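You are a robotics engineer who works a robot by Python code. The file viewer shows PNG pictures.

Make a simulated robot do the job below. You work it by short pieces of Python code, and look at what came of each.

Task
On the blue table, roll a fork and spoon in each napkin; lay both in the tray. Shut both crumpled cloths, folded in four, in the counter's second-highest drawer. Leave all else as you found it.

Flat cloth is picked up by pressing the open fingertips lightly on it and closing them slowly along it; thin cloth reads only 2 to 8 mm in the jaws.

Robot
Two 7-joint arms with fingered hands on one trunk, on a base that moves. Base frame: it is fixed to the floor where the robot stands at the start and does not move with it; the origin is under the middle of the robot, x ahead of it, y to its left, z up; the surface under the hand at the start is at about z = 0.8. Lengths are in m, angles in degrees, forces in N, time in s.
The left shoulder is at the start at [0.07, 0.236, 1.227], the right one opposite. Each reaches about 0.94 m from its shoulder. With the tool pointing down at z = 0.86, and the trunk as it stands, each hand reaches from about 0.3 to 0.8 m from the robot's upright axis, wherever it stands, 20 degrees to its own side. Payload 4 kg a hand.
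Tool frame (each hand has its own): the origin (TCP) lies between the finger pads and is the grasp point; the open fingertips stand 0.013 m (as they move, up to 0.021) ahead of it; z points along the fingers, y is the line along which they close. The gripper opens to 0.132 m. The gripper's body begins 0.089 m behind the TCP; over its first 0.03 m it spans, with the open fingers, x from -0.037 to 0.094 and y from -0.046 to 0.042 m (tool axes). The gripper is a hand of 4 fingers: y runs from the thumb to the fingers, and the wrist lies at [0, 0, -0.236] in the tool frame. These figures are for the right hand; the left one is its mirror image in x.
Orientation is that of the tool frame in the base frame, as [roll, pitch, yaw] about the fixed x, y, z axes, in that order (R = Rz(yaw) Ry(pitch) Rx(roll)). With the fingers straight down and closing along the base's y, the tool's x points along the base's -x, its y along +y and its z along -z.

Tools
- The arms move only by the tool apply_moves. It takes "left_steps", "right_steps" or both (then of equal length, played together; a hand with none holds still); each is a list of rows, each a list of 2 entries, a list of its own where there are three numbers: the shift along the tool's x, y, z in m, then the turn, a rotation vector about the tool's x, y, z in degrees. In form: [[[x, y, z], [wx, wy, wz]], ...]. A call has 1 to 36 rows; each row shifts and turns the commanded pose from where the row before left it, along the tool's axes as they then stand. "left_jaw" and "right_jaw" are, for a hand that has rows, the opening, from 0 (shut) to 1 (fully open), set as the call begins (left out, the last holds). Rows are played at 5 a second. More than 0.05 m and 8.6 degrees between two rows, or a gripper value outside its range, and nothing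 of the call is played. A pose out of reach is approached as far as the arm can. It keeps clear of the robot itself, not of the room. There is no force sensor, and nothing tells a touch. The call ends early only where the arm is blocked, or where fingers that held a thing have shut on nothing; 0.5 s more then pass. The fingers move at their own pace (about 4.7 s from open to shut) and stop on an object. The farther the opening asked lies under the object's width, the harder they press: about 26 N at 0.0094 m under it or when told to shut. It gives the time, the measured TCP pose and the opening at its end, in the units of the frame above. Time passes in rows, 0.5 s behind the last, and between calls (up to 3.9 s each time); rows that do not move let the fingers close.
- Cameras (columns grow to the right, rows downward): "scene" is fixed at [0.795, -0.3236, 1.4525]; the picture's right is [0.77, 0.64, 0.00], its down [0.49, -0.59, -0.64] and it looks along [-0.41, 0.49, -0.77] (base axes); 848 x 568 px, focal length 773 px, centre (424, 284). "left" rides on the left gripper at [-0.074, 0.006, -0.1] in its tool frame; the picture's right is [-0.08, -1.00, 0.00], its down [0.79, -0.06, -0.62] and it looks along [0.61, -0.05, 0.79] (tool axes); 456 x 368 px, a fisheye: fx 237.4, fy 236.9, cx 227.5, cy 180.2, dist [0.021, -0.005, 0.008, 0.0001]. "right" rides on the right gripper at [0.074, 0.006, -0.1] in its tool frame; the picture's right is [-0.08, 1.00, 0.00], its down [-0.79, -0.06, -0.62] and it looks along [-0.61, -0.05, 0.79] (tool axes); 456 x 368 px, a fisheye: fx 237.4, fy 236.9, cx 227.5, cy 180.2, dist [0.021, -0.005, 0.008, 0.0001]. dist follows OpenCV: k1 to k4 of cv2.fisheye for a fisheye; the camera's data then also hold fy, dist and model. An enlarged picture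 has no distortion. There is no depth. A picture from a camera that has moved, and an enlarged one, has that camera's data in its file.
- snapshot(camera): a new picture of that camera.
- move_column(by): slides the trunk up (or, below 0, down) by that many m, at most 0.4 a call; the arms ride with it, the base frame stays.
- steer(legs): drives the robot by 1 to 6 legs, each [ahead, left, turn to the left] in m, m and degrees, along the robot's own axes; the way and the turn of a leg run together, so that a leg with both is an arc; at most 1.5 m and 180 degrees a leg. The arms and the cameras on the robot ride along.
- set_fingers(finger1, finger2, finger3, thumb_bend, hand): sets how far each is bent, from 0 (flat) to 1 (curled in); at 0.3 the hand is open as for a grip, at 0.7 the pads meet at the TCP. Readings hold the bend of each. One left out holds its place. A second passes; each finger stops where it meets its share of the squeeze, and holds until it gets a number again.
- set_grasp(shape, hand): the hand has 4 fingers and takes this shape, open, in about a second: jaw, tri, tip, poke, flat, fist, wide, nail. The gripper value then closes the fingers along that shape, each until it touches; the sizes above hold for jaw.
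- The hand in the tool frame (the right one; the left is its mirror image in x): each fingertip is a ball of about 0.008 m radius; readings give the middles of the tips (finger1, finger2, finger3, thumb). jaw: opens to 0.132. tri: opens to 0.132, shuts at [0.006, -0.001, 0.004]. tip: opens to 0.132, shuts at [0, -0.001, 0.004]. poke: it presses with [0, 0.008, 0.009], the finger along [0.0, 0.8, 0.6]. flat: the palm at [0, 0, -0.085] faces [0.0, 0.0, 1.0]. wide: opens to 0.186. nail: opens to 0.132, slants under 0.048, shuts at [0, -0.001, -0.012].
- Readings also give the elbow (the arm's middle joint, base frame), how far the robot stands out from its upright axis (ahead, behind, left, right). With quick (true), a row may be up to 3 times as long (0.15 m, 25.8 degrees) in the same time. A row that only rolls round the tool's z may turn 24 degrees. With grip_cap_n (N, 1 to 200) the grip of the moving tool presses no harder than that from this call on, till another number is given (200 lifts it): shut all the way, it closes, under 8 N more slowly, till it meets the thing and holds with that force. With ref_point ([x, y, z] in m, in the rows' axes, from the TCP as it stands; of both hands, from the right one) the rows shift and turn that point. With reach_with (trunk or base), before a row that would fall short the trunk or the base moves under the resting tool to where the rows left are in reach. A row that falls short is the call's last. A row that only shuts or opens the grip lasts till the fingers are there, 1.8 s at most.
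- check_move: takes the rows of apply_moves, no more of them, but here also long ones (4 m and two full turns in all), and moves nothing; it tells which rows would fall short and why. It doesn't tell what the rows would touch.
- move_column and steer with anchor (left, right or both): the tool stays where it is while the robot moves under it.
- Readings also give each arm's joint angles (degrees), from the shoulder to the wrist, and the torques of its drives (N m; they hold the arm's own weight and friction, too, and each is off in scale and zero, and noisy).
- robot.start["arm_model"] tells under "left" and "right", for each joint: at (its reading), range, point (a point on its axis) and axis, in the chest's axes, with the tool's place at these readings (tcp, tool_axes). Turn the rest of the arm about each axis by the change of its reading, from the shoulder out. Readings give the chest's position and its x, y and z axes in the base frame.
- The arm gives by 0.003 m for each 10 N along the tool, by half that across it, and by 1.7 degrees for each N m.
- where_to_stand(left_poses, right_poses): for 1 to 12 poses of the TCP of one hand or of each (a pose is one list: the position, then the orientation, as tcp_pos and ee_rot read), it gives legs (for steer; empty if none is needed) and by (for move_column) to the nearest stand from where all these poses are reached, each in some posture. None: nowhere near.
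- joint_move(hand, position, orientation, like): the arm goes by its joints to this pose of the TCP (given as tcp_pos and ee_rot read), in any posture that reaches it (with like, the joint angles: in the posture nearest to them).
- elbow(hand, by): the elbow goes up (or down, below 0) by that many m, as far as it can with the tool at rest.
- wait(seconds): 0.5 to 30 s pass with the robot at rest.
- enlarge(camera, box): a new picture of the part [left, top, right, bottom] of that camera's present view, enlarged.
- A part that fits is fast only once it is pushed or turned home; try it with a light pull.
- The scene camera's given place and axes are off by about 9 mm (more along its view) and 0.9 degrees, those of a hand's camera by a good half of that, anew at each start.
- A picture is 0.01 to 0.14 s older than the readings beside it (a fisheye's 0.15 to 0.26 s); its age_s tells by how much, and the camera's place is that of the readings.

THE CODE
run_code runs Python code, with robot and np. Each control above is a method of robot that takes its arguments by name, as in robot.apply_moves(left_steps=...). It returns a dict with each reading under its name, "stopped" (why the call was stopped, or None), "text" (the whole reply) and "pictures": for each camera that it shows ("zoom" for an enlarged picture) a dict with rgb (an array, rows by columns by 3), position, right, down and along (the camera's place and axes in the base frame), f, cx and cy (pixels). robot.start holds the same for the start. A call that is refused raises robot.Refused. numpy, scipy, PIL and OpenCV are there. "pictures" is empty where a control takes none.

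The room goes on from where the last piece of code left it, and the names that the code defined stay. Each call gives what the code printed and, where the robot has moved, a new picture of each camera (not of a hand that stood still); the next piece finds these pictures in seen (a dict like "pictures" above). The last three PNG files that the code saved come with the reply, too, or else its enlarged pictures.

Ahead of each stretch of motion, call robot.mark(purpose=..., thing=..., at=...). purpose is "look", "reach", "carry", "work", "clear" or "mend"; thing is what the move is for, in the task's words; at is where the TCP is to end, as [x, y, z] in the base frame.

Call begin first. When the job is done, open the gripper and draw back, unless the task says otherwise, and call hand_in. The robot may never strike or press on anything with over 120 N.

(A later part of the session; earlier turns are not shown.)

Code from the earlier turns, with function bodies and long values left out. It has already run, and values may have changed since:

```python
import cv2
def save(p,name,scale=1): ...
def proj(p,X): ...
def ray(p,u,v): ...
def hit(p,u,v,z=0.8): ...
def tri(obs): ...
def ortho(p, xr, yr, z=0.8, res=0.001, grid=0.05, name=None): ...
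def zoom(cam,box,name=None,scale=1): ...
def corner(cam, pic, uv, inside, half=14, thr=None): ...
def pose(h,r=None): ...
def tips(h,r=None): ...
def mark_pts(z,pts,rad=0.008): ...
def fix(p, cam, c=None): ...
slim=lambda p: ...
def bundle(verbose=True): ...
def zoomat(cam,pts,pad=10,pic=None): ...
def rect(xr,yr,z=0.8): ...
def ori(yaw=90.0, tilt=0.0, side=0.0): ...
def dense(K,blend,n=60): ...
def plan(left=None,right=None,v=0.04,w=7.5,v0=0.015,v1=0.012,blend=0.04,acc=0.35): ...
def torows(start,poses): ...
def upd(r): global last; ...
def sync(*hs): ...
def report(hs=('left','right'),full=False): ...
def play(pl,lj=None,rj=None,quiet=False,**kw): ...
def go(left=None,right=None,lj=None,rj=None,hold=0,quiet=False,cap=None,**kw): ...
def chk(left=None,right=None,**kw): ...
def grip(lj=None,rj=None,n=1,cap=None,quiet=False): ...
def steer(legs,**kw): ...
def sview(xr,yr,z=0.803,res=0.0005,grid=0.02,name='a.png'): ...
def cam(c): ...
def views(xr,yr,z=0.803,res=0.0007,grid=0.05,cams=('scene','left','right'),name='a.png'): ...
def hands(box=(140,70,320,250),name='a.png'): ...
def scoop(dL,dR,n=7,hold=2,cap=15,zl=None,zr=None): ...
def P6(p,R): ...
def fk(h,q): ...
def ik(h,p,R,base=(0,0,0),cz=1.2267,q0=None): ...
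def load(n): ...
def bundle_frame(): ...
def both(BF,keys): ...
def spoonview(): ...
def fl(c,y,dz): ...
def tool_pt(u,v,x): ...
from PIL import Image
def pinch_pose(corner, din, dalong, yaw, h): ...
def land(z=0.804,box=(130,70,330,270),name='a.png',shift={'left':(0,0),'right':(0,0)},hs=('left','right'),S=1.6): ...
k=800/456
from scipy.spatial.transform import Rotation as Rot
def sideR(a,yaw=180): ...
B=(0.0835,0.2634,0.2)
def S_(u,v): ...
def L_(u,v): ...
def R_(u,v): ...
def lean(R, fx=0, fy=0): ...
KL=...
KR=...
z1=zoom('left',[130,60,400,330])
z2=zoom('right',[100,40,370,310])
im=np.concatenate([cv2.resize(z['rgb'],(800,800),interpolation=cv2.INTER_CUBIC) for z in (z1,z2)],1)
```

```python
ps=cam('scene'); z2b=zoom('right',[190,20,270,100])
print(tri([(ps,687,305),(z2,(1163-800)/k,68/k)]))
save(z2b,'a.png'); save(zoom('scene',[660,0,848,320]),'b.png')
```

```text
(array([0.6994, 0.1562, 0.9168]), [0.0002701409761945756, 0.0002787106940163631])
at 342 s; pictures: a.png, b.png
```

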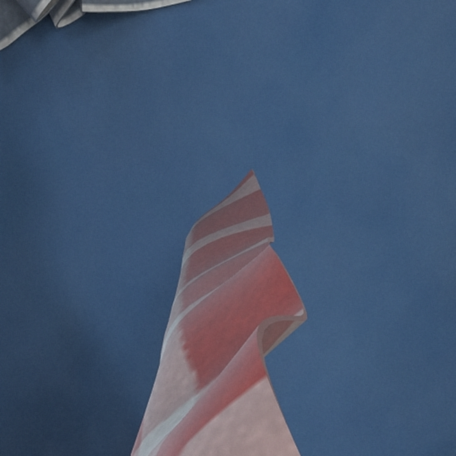

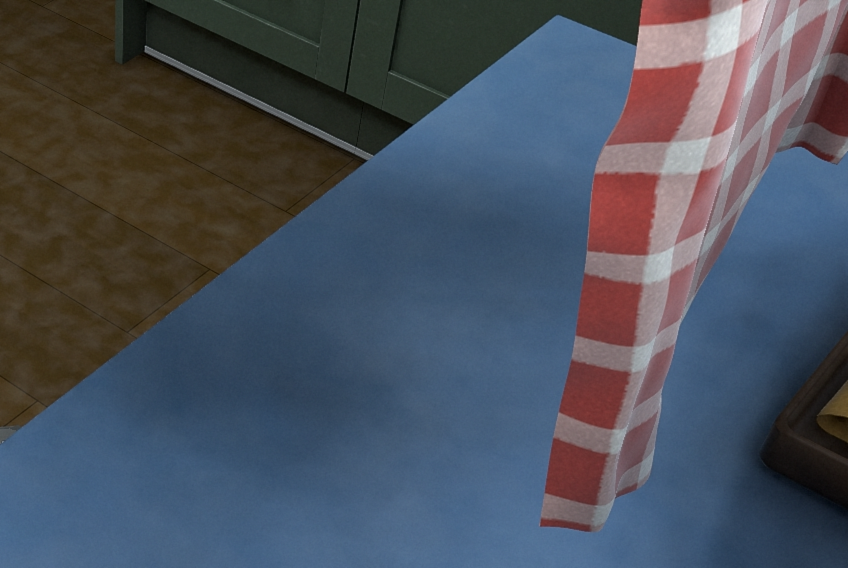

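```python
def two(keys,yl,yr,RL,RR,skew=0.017):
    KL=[([x+skew/2,yl,z],RL(i)) for i,(x,z) in enumerate(keys)]
    KR=[([x-skew/2,yr,z],RR(i)) for i,(x,z) in enumerate(keys)]
    return KL,KR
keys=[(0.668,1.12),(0.635,1.07),(0.515,0.965)]
KL,KR=two(keys,0.60,0.21,lambda i:lean(ori(92,0),[12,8,0][i],[4,3,0][i]),lambda i:ori(178,[5,3,0][i]))
chk(left=KL,right=KR)
robot.mark(purpose='work',thing='red checked cloth, lay down for first fold',at=[0.507,0.21,0.965])
go(left=KL,right=KR,v=0.022,v0=0.012,v1=0.008)
views((0.40,0.80),(0.08,0.72),z=0.803,res=0.0009,cams=('scene','left','right'),name='a.png')
```

```text
11 rows: every row is in reach
left fingertips at the last pose, as now bent (base frame): [[0.547, 0.597, 0.962], [0.524, 0.61, 0.956], [0.501, 0.593, 0.962], [0.524, 0.594, 0.962]]
right fingertips at the last pose, as now bent (base frame): [[0.514, 0.188, 0.964], [0.493, 0.212, 0.956], [0.514, 0.234, 0.964], [0.505, 0.211, 0.963]]
t 345.3 rows 16
L [0.5229 0.6002 0.9644] err mm [-0.6  0.2 -0.6] deg [ 0.1 -0.3  0. ] gap 0.0 bend [0.75, 0.68, 0.76, 0.72] j [133, 58, -135, 122, -73, 14, -121]
R [0.5061 0.2111 0.9642] err mm [-0.4  1.1 -0.8] deg [-0.1 -0.5 -0.1] gap 0.0 bend [0.77, 0.66, 0.77, 0.7] j [126, 15, -122, 121, -55, 19, 14]
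at 346 s; pictures: scene, right, left
```

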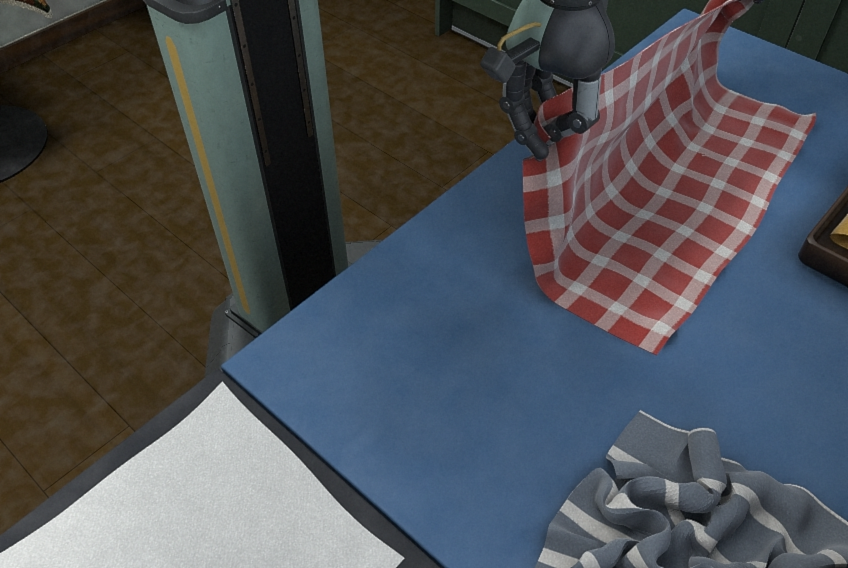

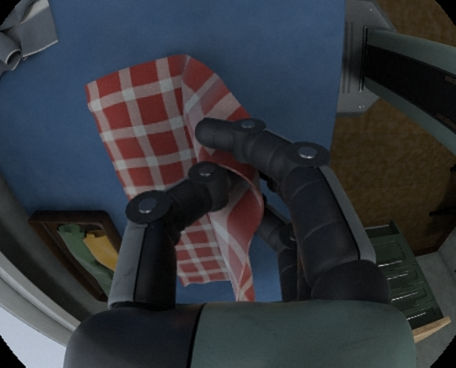

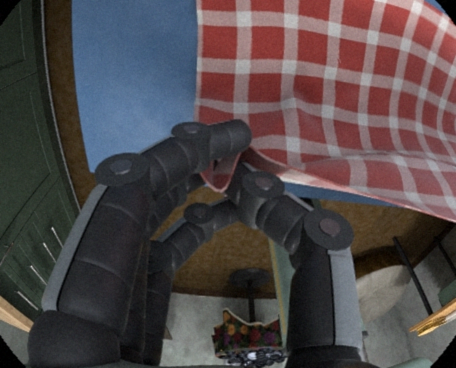

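```python
views((0.42,0.76),(0.10,0.70),z=0.804,res=0.001,cams=('scene','left','right'),name='a.png')
ps=cam('scene'); pr=cam('right'); pl=cam('left')
print(hit(ps,659,353,0.804),hit(ps,816,114,0.804),hit(pr,86,84,0.804),hit(pr,183,287,0.804))
hands((160,100,320,260),'b.png')
```

```text
[0.6877 0.1818 0.804 ] [0.656  0.6687 0.804 ] [0.6819 0.1736 0.804 ] [0.6719 0.6717 0.804 ]
at 346 s; pictures: a.png, b.png
```

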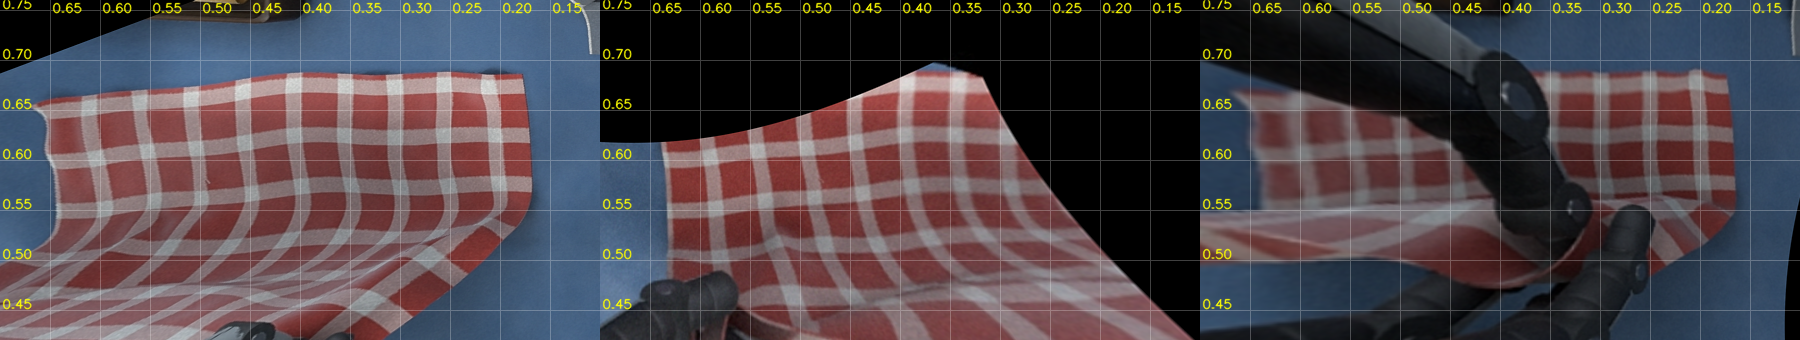

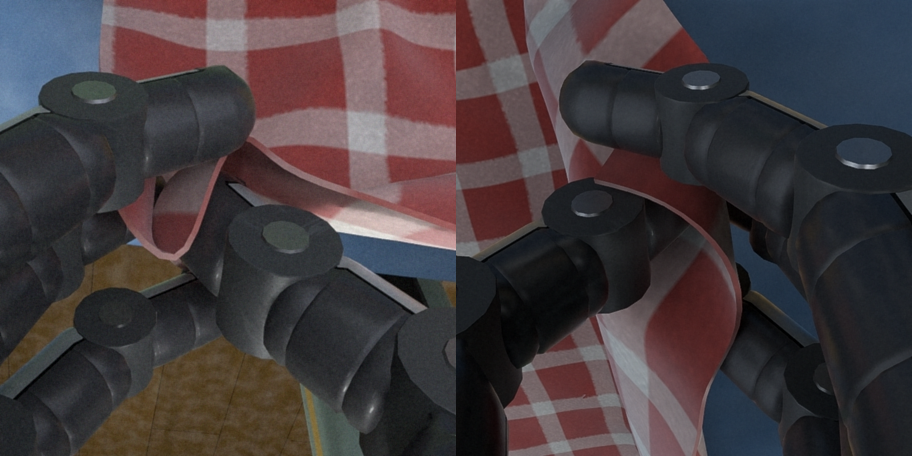

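```python
KL=[([0.548,0.596,0.935],ori(92,0)),([0.60,0.592,0.882],ori(93,0)),([0.636,0.589,0.838],ori(93,0))]
KR=[([0.548,0.205,0.935],ori(180,-6)),([0.612,0.201,0.882],ori(182,-14)),([0.653,0.199,0.836],ori(183,-18))]
chk(left=KL,right=KR)
robot.mark(purpose='work',thing='red checked cloth, first fold',at=[0.657,0.199,0.826])
go(left=KL,right=KR,v=0.02,v0=0.01,v1=0.006)
hands((100,20,360,280),'a.png'); save(zoom('scene',[560,60,848,380]),'b.png',1.3)
```

```text
8 rows: every row is in reach
left fingertips at the last pose, as now bent (base frame): [[0.66, 0.587, 0.836], [0.636, 0.599, 0.83], [0.614, 0.581, 0.836], [0.637, 0.583, 0.836]]
right fingertips at the last pose, as now bent (base frame): [[0.663, 0.177, 0.833], [0.639, 0.199, 0.832], [0.659, 0.223, 0.833], [0.652, 0.2, 0.835]]
t 348.6 rows 12
L [0.6354 0.5897 0.8373] err mm [-0.6  0.7 -0.7] deg [ 0.1 -0.1  0. ] gap 0.0 bend [0.75, 0.68, 0.76, 0.72] j [104, 45, -126, 92, -64, 8, -130]
R [0.6535 0.2    0.8353] err mm [ 0.5  1.  -0.7] deg [-0.3 -0.2 -0.1] gap 0.0 bend [0.77, 0.66, 0.77, 0.7] j [98, -3, -135, 56, -65, 46, -34]
at 349 s; pictures: scene, right, left, a.png, b.png
```

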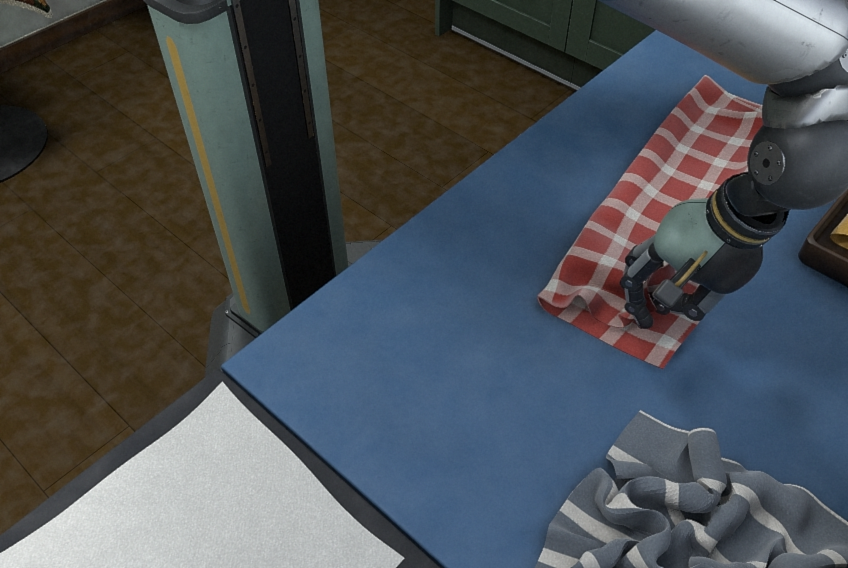

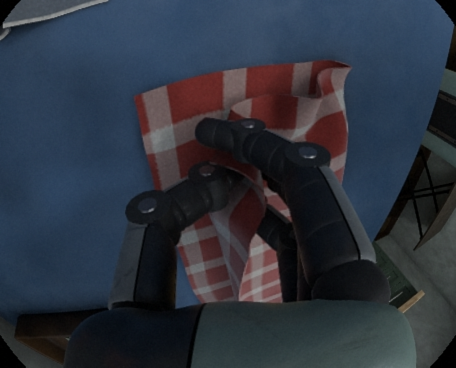

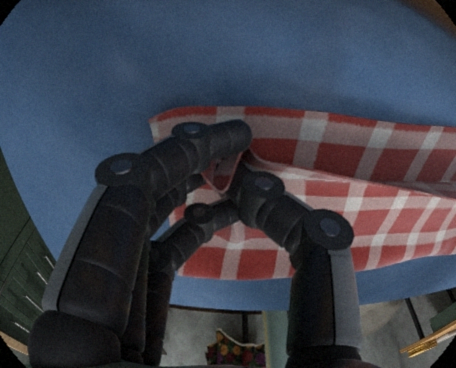

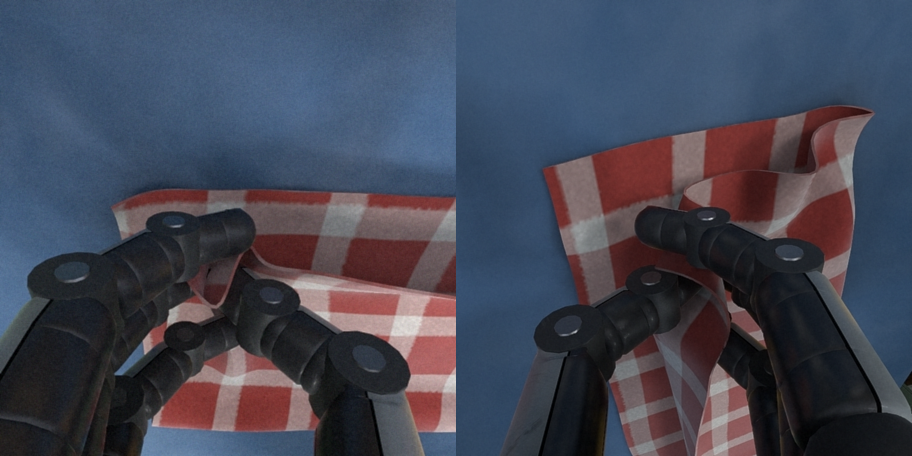

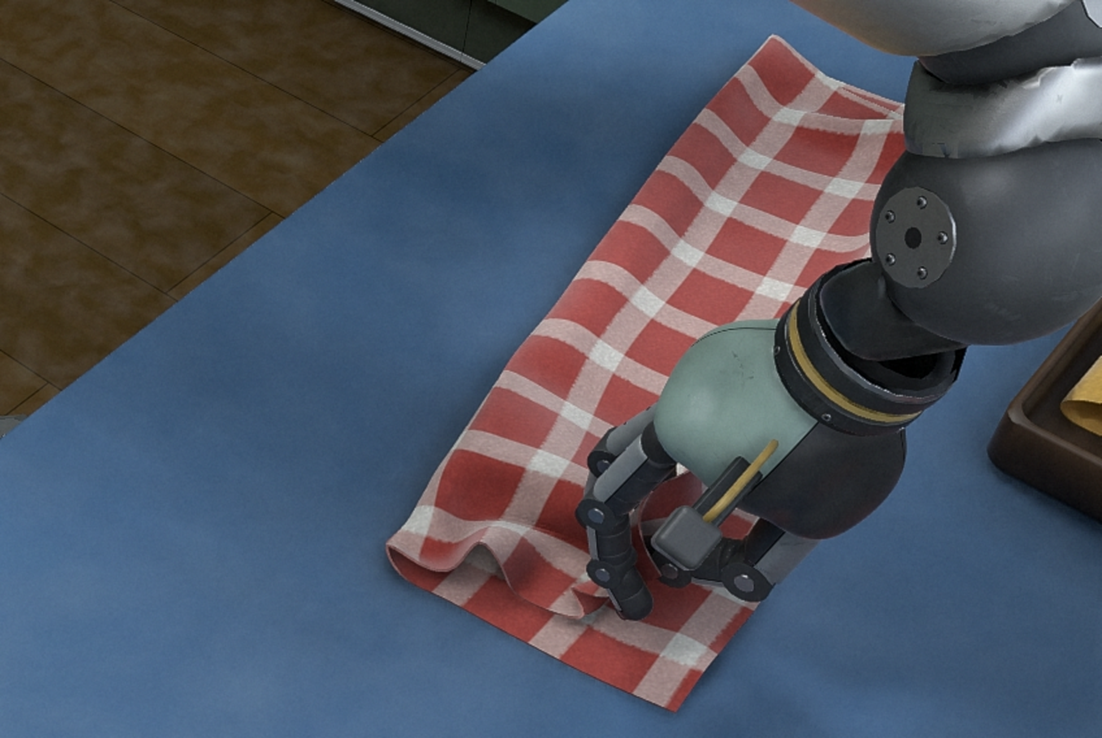

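```python
pr=cam('right'); pl=cam('left')
print('R low corner',hit(pr,135,96,0.804),'R fold',hit(pr,351,66,0.812),'upper edge R',hit(pr,230,110,0.815),hit(pr,255,97,0.812))
print('L low corner',hit(pl,150,120,0.806),hit(pl,200,107,0.804),hit(pl,330,113,0.804),hit(pl,450,127,0.804),'upper edge', hit(pl,350,179,0.815),hit(pl,450,195,0.812),'fold',hit(pl,190,277,0.812))
views((0.48,0.76),(0.12,0.70),z=0.805,res=0.001,cams=('scene','left','right'),name='a.png')
```

```text
R low corner [0.6971 0.1608 0.804 ] R fold [0.5516 0.1495 0.812 ] upper edge R [0.6446 0.1749 0.815 ] [0.6276 0.1696 0.812 ]
L low corner [0.6491 0.6359 0.806 ] [0.6593 0.6063 0.804 ] [0.6682 0.5275 0.804 ] [0.6847 0.4122 0.804 ] upper edge [0.6283 0.4998 0.815 ] [0.6237 0.3621 0.812 ] fold [0.4815 0.6067 0.812 ]
at 349 s; pictures: a.png
```

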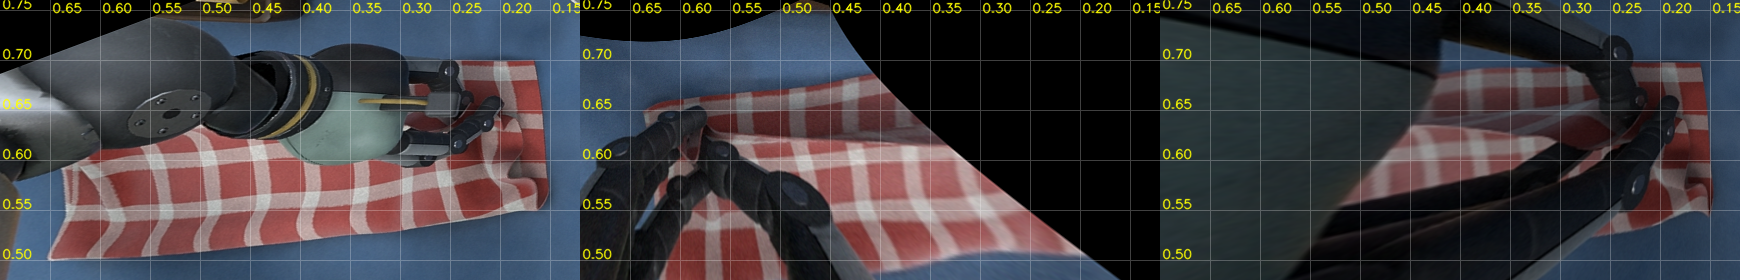

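```python
KL=[([0.648,0.589,0.830],ori(95,0))]
KR=[([0.683,0.184,0.828],ori(185,-15))]
go(left=KL,right=KR,v=0.01,v0=0.006,v1=0.005)
pr=cam('right'); pl=cam('left')
hands((100,20,360,280),'a.png'); save(zoom('scene',[560,60,848,380]),'b.png',1.3)
views((0.48,0.76),(0.12,0.70),z=0.807,res=0.001,cams=('scene','left','right'),name='c.png')
```

```text
t 350.1 rows 5
L [0.6487 0.5876 0.8303] err mm [ 0.7 -1.4  0.3] deg [-0.4 -0.5 -0.1] gap 0.0 bend [0.75, 0.68, 0.76, 0.72] j [102, 43, -125, 89, -62, 9, -130]
R [0.6827 0.1869 0.8278] err mm [-0.3  2.9 -0.2] deg [-0.2 -0.  -0. ] gap 0.0 bend [0.77, 0.66, 0.76, 0.7] j [96, -5, -137, 48, -66, 46, -41]
at 350 s; pictures: scene, right, left, a.png, b.png, c.png
```

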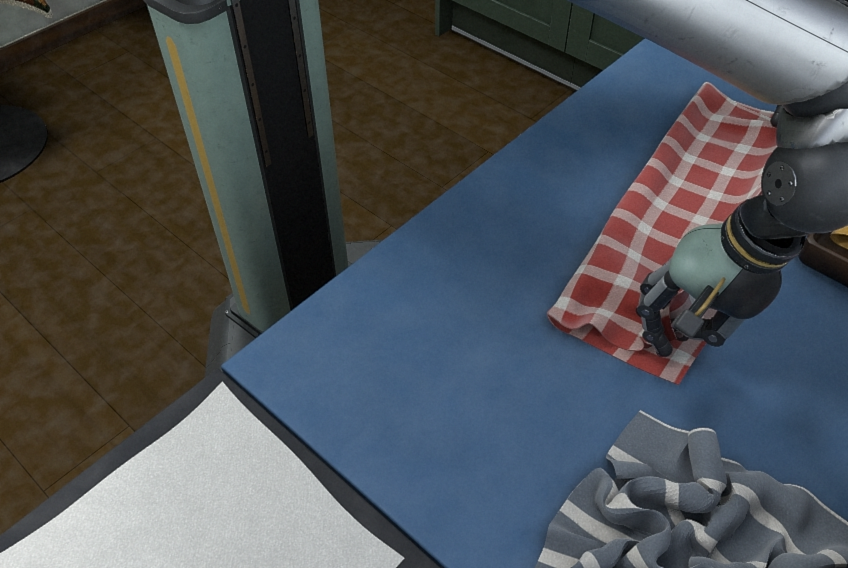

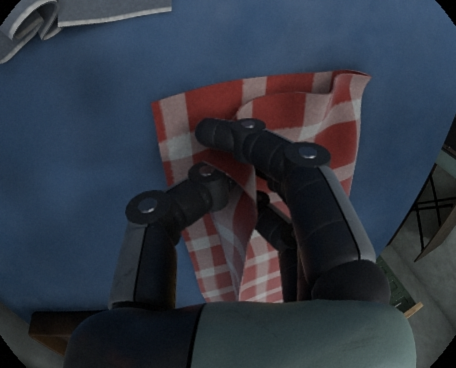

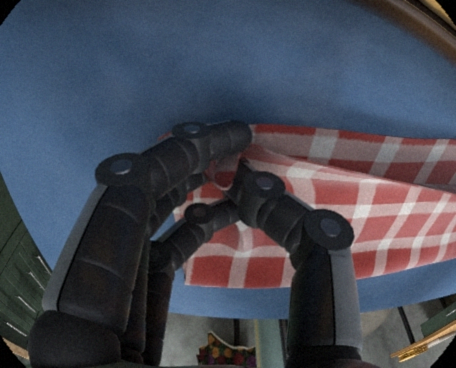

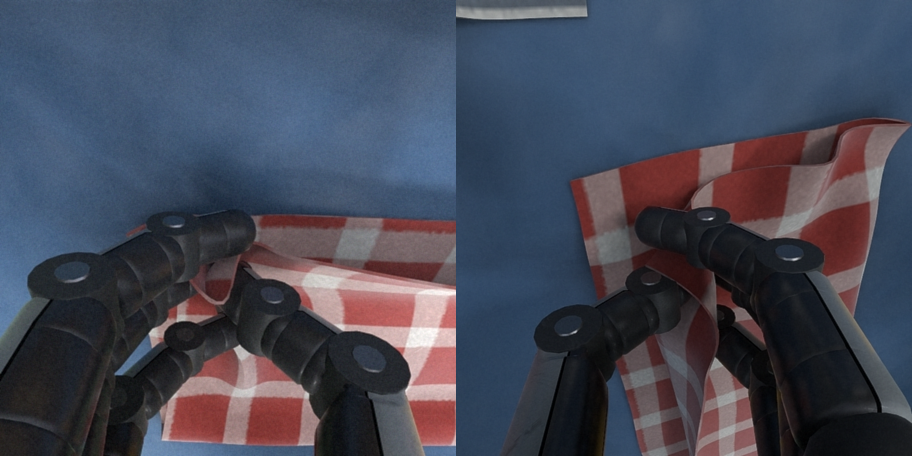

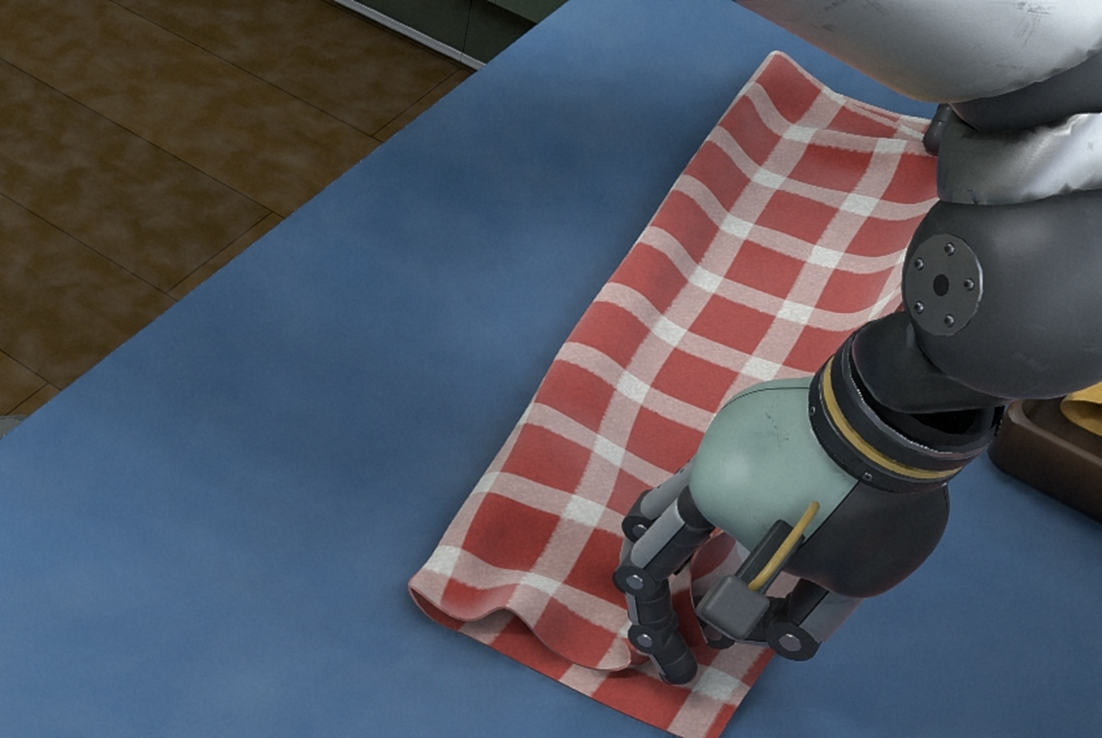

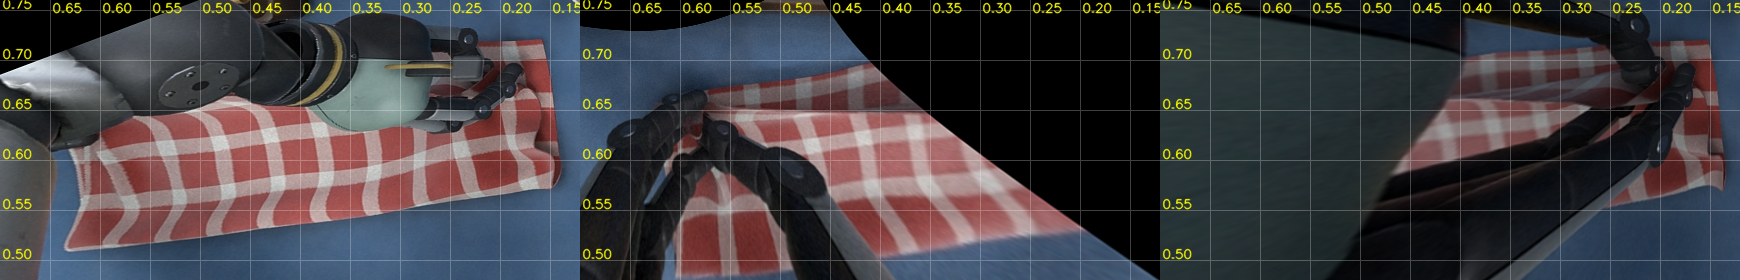

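```python
z1=zoom('left',[250,110,456,300]); z2=zoom('right',[170,180,310,310])
im=np.concatenate([cv2.resize(z['rgb'],(800,800),interpolation=cv2.INTER_CUBIC) for z in (z1,z2)],1); Image.fromarray(im).save('a.png')
z3=zoom('right',[215,50,385,220]); save(z3,'b.png',1.7)
```

```text
at 350 s; pictures: a.png, b.png
```

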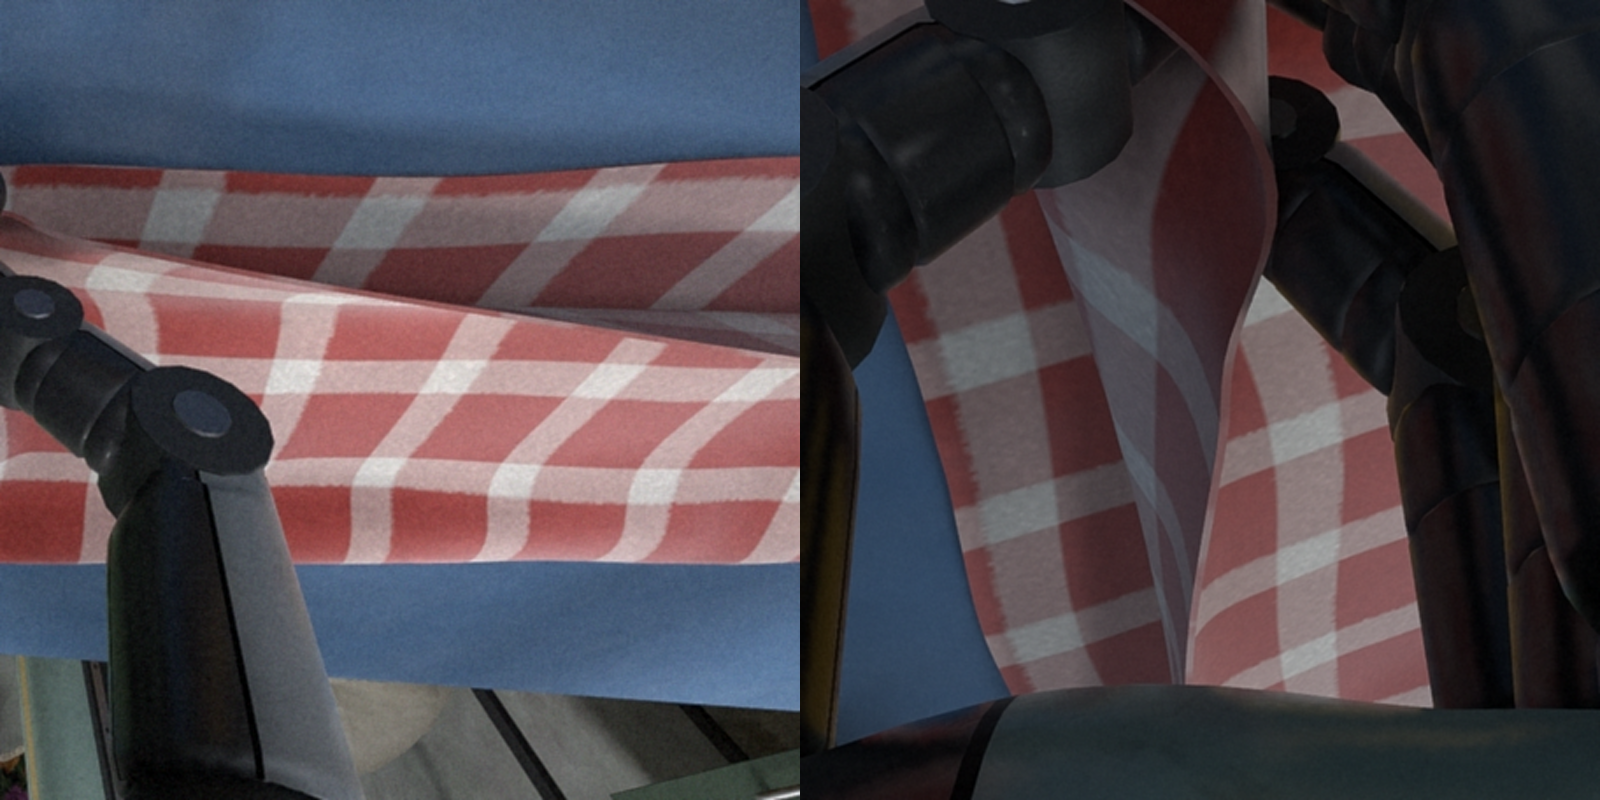

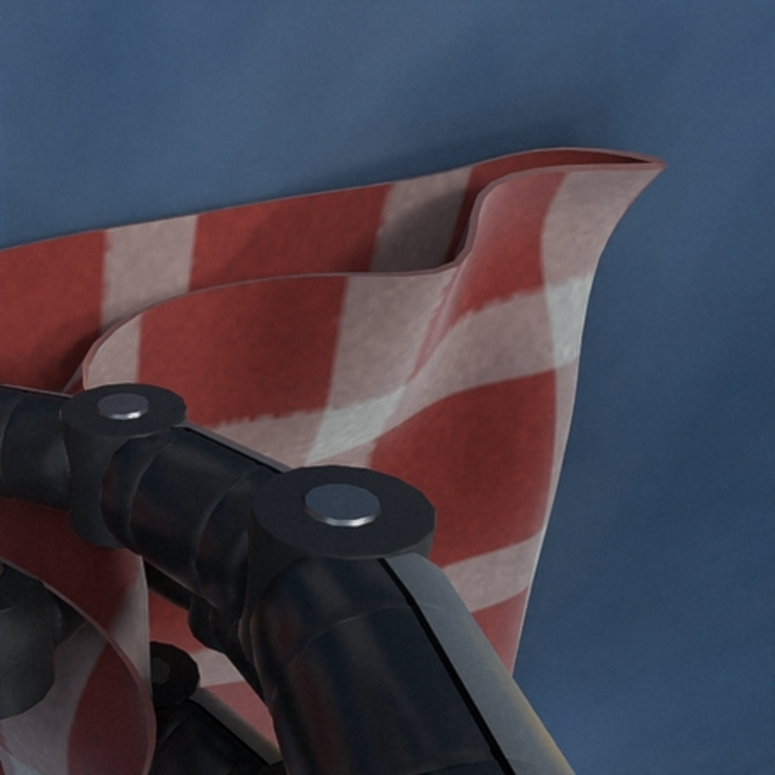

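```python
robot.mark(purpose='clear',thing='red checked cloth, first fold',at=[0.735,0.185,0.88])
KL=[([0.646,0.590,0.829],ori(95,0)),([0.645,0.594,0.831],ori(95,0))]
KR=[([0.693,0.185,0.831],ori(185,-12)),([0.708,0.186,0.833],ori(185,-7))]
go(left=KL,right=KR,lj=0.42,rj=0.25,v=0.004,v0=0.003,v1=0.004,quiet=True)
hands((100,20,360,280),'b.png')
KL=[([0.642,0.602,0.84],ori(95,0)),([0.625,0.615,0.88],ori(95,0))]
KR=[([0.74,0.188,0.836],ori(185,0)),([0.745,0.186,0.88],ori(185,0))]
go(left=KL,right=KR,v=0.012,v0=0.006,v1=0.008)
hands((100,20,360,280),'a.png'); save(zoom('scene',[540,60,848,400]),'c.png',1.3)
```

```text
t 354.2 rows 7
L [0.6248 0.6153 0.8795] err mm [-0.2  0.3 -0.5] deg [ 0.  -0.2 -0.2] gap 0.0549 bend [0.53, 0.53, 0.53, 0.53] j [109, 50, -125, 96, -68, 10, -131]
R [0.7445 0.1865 0.8803] err mm [-0.5  0.5  0.3] deg [-0.1 -0.1  0. ] gap 0.0325 bend [0.6, 0.6, 0.6, 0.6] j [101, 2, -126, 56, -65, 28, -38]
at 354 s; pictures: scene, right, left, b.png, a.png, c.png
```

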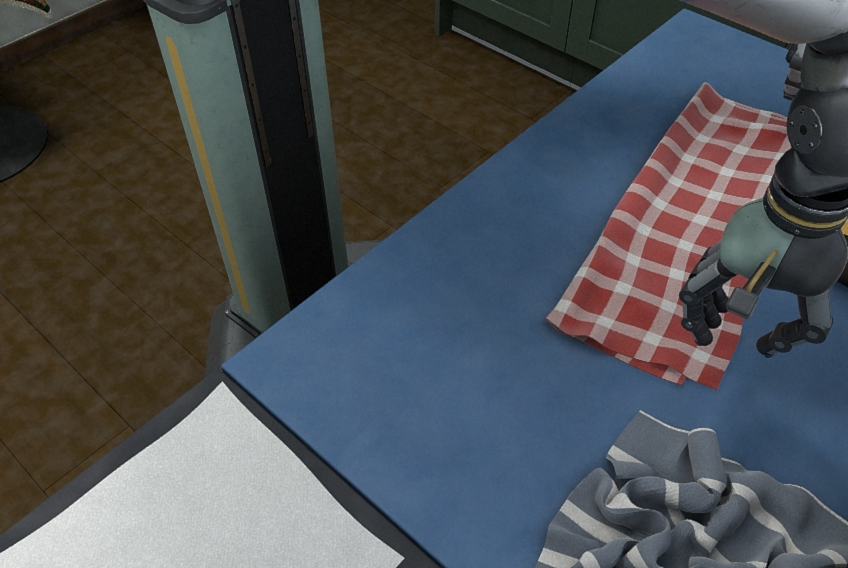

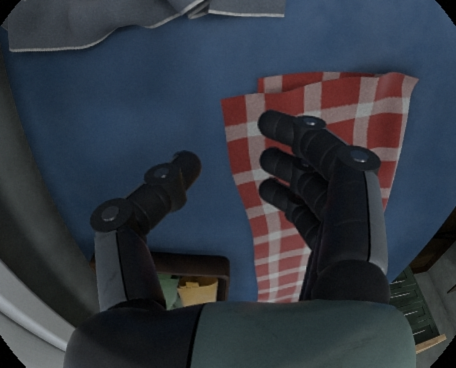

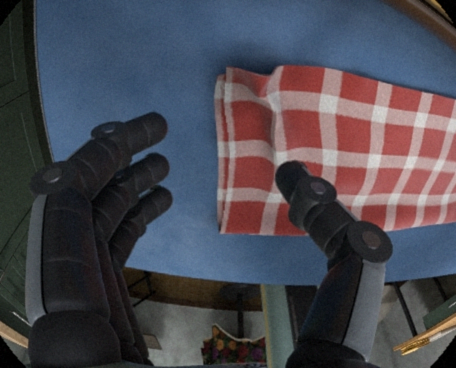

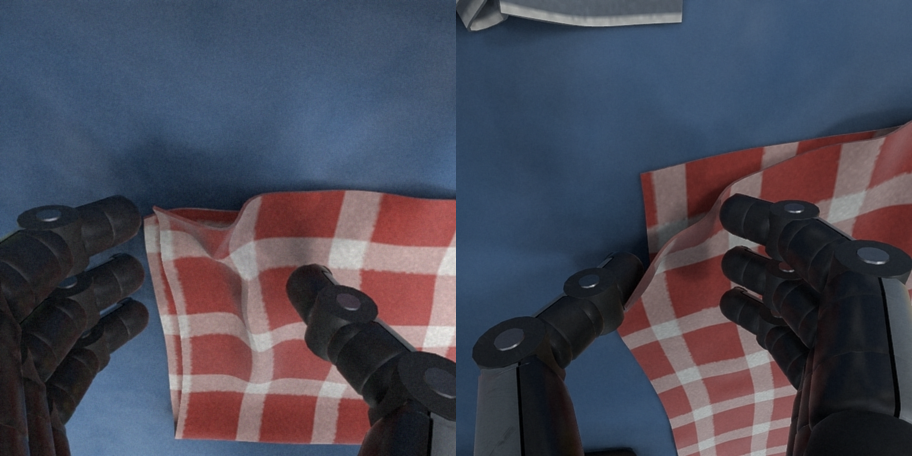

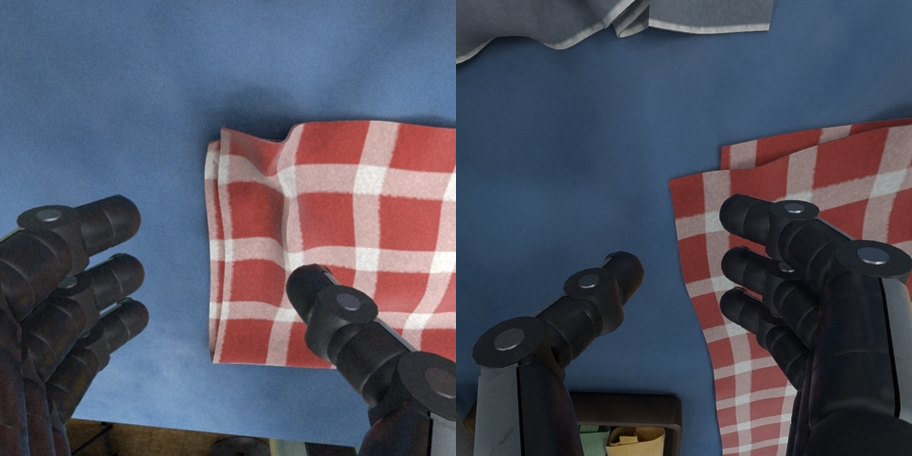

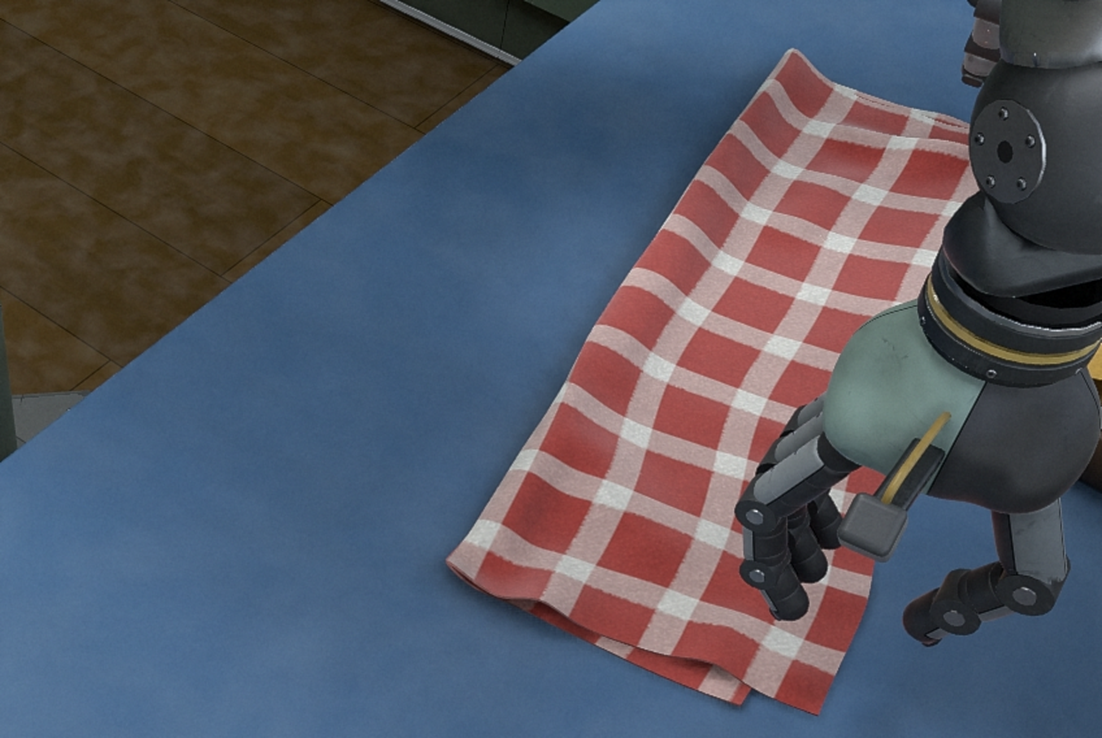

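```python
pr=cam('right'); pl=cam('left'); ps=cam('scene')
print('L edge',hit(pl,221,233,0.806),hit(pl,218,160,0.805),hit(pl,215,95,0.805),hit(pl,227,67,0.81))
print('R edge',hit(pr,418,79,0.81),hit(pr,258,79,0.804),hit(pr,222,99,0.805))
views((0.46,0.78),(0.10,0.70),z=0.807,res=0.001,cams=('scene','left','right'),name='c.png')
KL=[([0.59,0.62,0.872],ori(93,0)),([0.583,0.608,0.85],ori(92,0))]
KR=[([0.70,0.13,0.93],ori(183,0)),([0.50,0.0,0.95],ori(178,0))]
chk(left=KL,right=KR)
for p in ([0.62,0.41,1.01],[0.65,0.19,0.84],[0.655,0.15,0.84]):
    print(ik('left',p,ori(99,0),base=B),ik('left',p,lean(ori(99,0),0,15),base=B))
```

```text
L edge [0.4923 0.5982 0.806 ] [0.5869 0.6145 0.805 ] [0.6438 0.6249 0.805 ] [0.6672 0.6197 0.81  ]
R edge [0.5746 0.134  0.81  ] [0.7217 0.1557 0.804 ] [0.7496 0.1728 0.805 ]
11 rows: every row is in reach
left fingertips at the last pose, as now bent (base frame): [[0.605, 0.644, 0.844], [0.582, 0.644, 0.844], [0.559, 0.643, 0.843], [0.585, 0.571, 0.845]]
right fingertips at the last pose, as now bent (base frame): [[0.475, -0.021, 0.945], [0.475, 0.002, 0.944], [0.476, 0.025, 0.944], [0.526, 0.0, 0.946]]
(0.0, array([ 116,   28, -111,   98,  -79,   22, -103])) (0.0, array([ 121,   13, -121,   94,  -81,   25, -100]))
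(0.0, array([  93,  -10, -114,   59,  -70,   15, -100])) (21.1, array([  92,  -20, -118,   48,  -81,   14, -104]))
(0.0, array([  93,  -19, -119,   47,  -69,   22, -102])) (44.9, array([  91,  -20, -112,   48,  -81,    9, -103]))
at 354 s; pictures: scene, c.png
```

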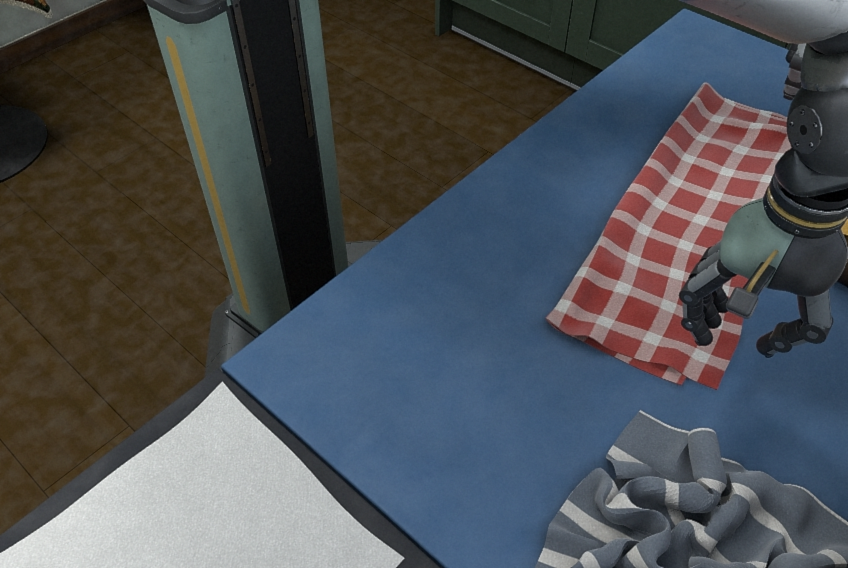

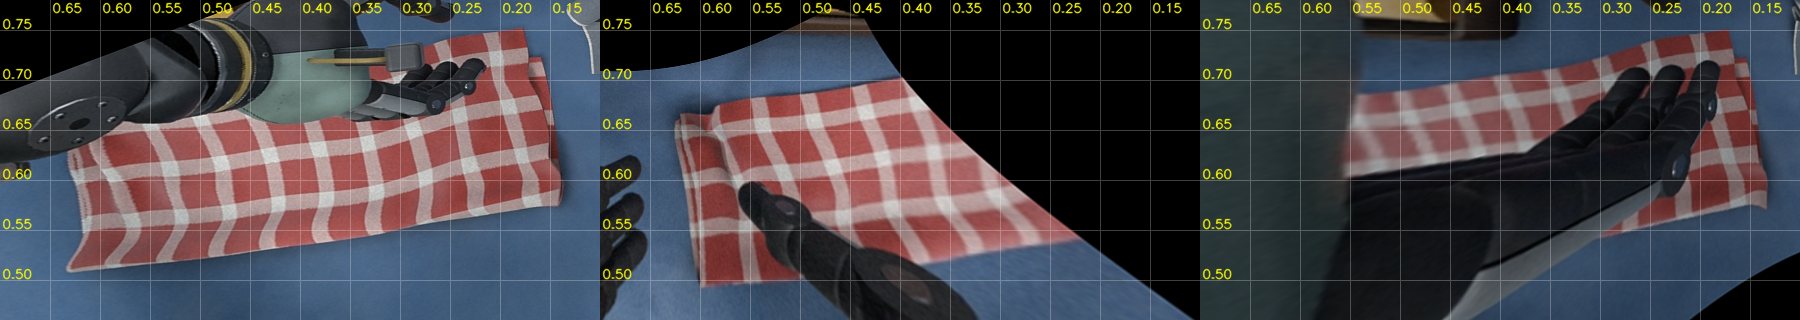

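```python
KL=[([0.592,0.593,0.862],ori(99,0)),([0.589,0.590,0.835],ori(99.5,0))]
KR=[([0.69,0.12,0.93],ori(183,0)),([0.50,0.0,0.95],ori(178,0))]
robot.mark(purpose='reach',thing='red checked cloth, left edge for second fold',at=[0.589,0.590,0.819])
go(left=KL,right=KR,v=0.035,v1=0.008)
o=land(hs=('left',),box=(110,70,350,310))
```

```text
t 358.1 rows 13
L [0.5901 0.5908 0.8337] err mm [ 1.1  0.8 -1.3] deg [ 0.  -0.1 -0.1] gap 0.0549 bend [0.53, 0.53, 0.53, 0.53] j [104, 50, -126, 102, -64, 4, -121]
R [0.4999 0.0015 0.9499] err mm [-0.1  1.5 -0.1] deg [-0.1 -0.2  0. ] gap 0.0325 bend [0.6, 0.6, 0.6, 0.6] j [122, 54, -122, 129, -74, 10, -17]
at 358 s; pictures: scene, right, left, a.png
```

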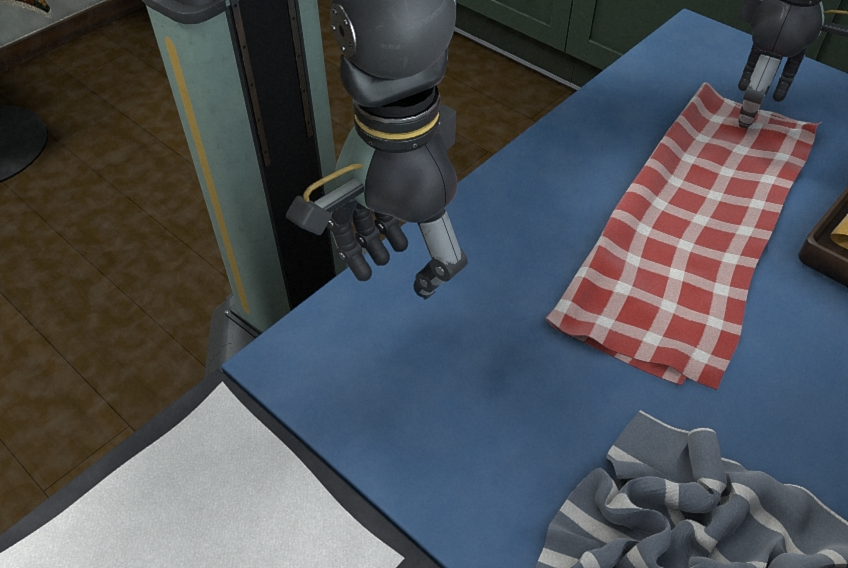

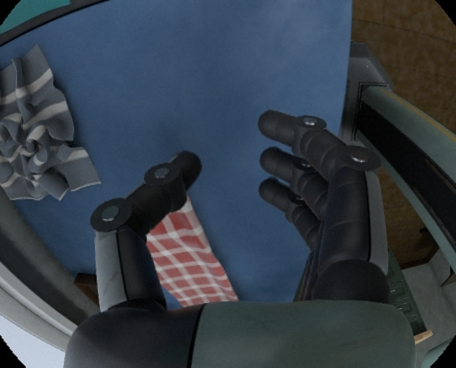

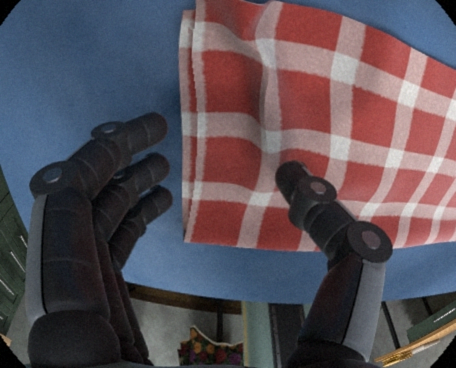

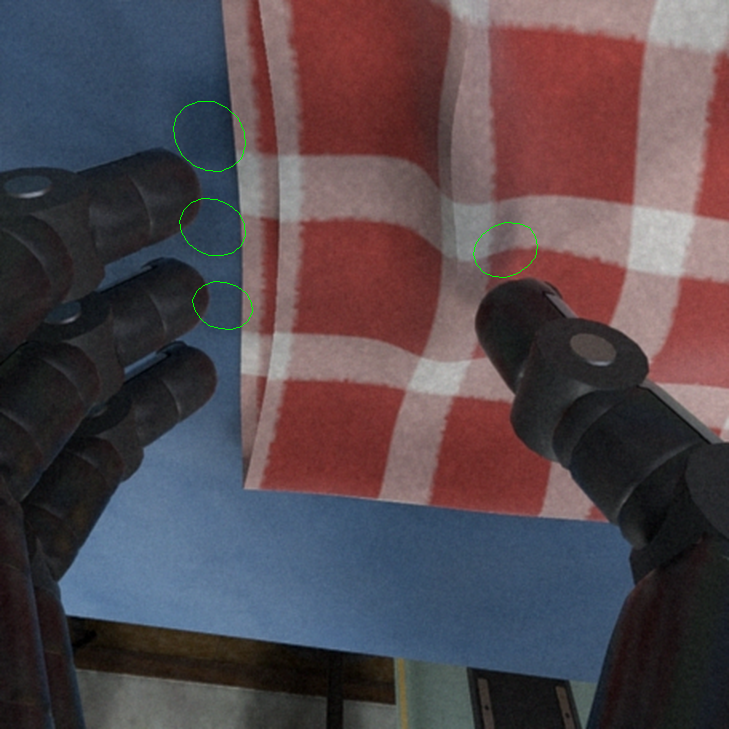

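```python
go(left=[([0.588,0.594,0.8185],ori(99.5,0))],v=0.006,v0=0.005,v1=0.004)
robot.mark(purpose='work',thing='red checked cloth, pinch left edge',at=[0.588,0.594,0.819])
grip(lj=0,n=3,cap=18)
z1=zoom('left',[120,20,360,260]); save(z1,'a.png',1.7); save(zoom('scene',[680,50,848,180]),'b.png')
report(('left',),True)
```

```text
t 359.3 rows 4
L [0.5887 0.5934 0.8213] err mm [ 0.7 -0.6  2.8] deg [-0.3 -0.1 -0.3] gap 0.0551 bend [0.53, 0.53, 0.53, 0.53] j [102, 51, -126, 101, -62, 3, -122]
t 362.9 rows 3
L [0.5891 0.594  0.82  ] err mm [1.1 0.  1.5] deg [-0.2 -0.1 -0.2] gap 0.007 bend [0.76, 0.73, 0.75, 0.62] j [102, 51, -126, 101, -62, 3, -122]
L [0.5891 0.594  0.82  ] err mm [1.1 0.  1.5] deg [-0.2 -0.1 -0.2] gap 0.007 bend [0.76, 0.73, 0.75, 0.62] j [102, 51, -126, 101, -62, 3, -122]
   tips [[-0.0233, -0.0058, 0.0016], [-0.0001, 0.0002, 0.0036], [0.0231, -0.0044, 0.0031], [-0.0005, -0.0189, 0.0013]] tq [15.69, -2.63, 7.61, -1.26, -0.23, -0.14, -0.02]
at 363 s; pictures: scene, left, a.png, b.png
```

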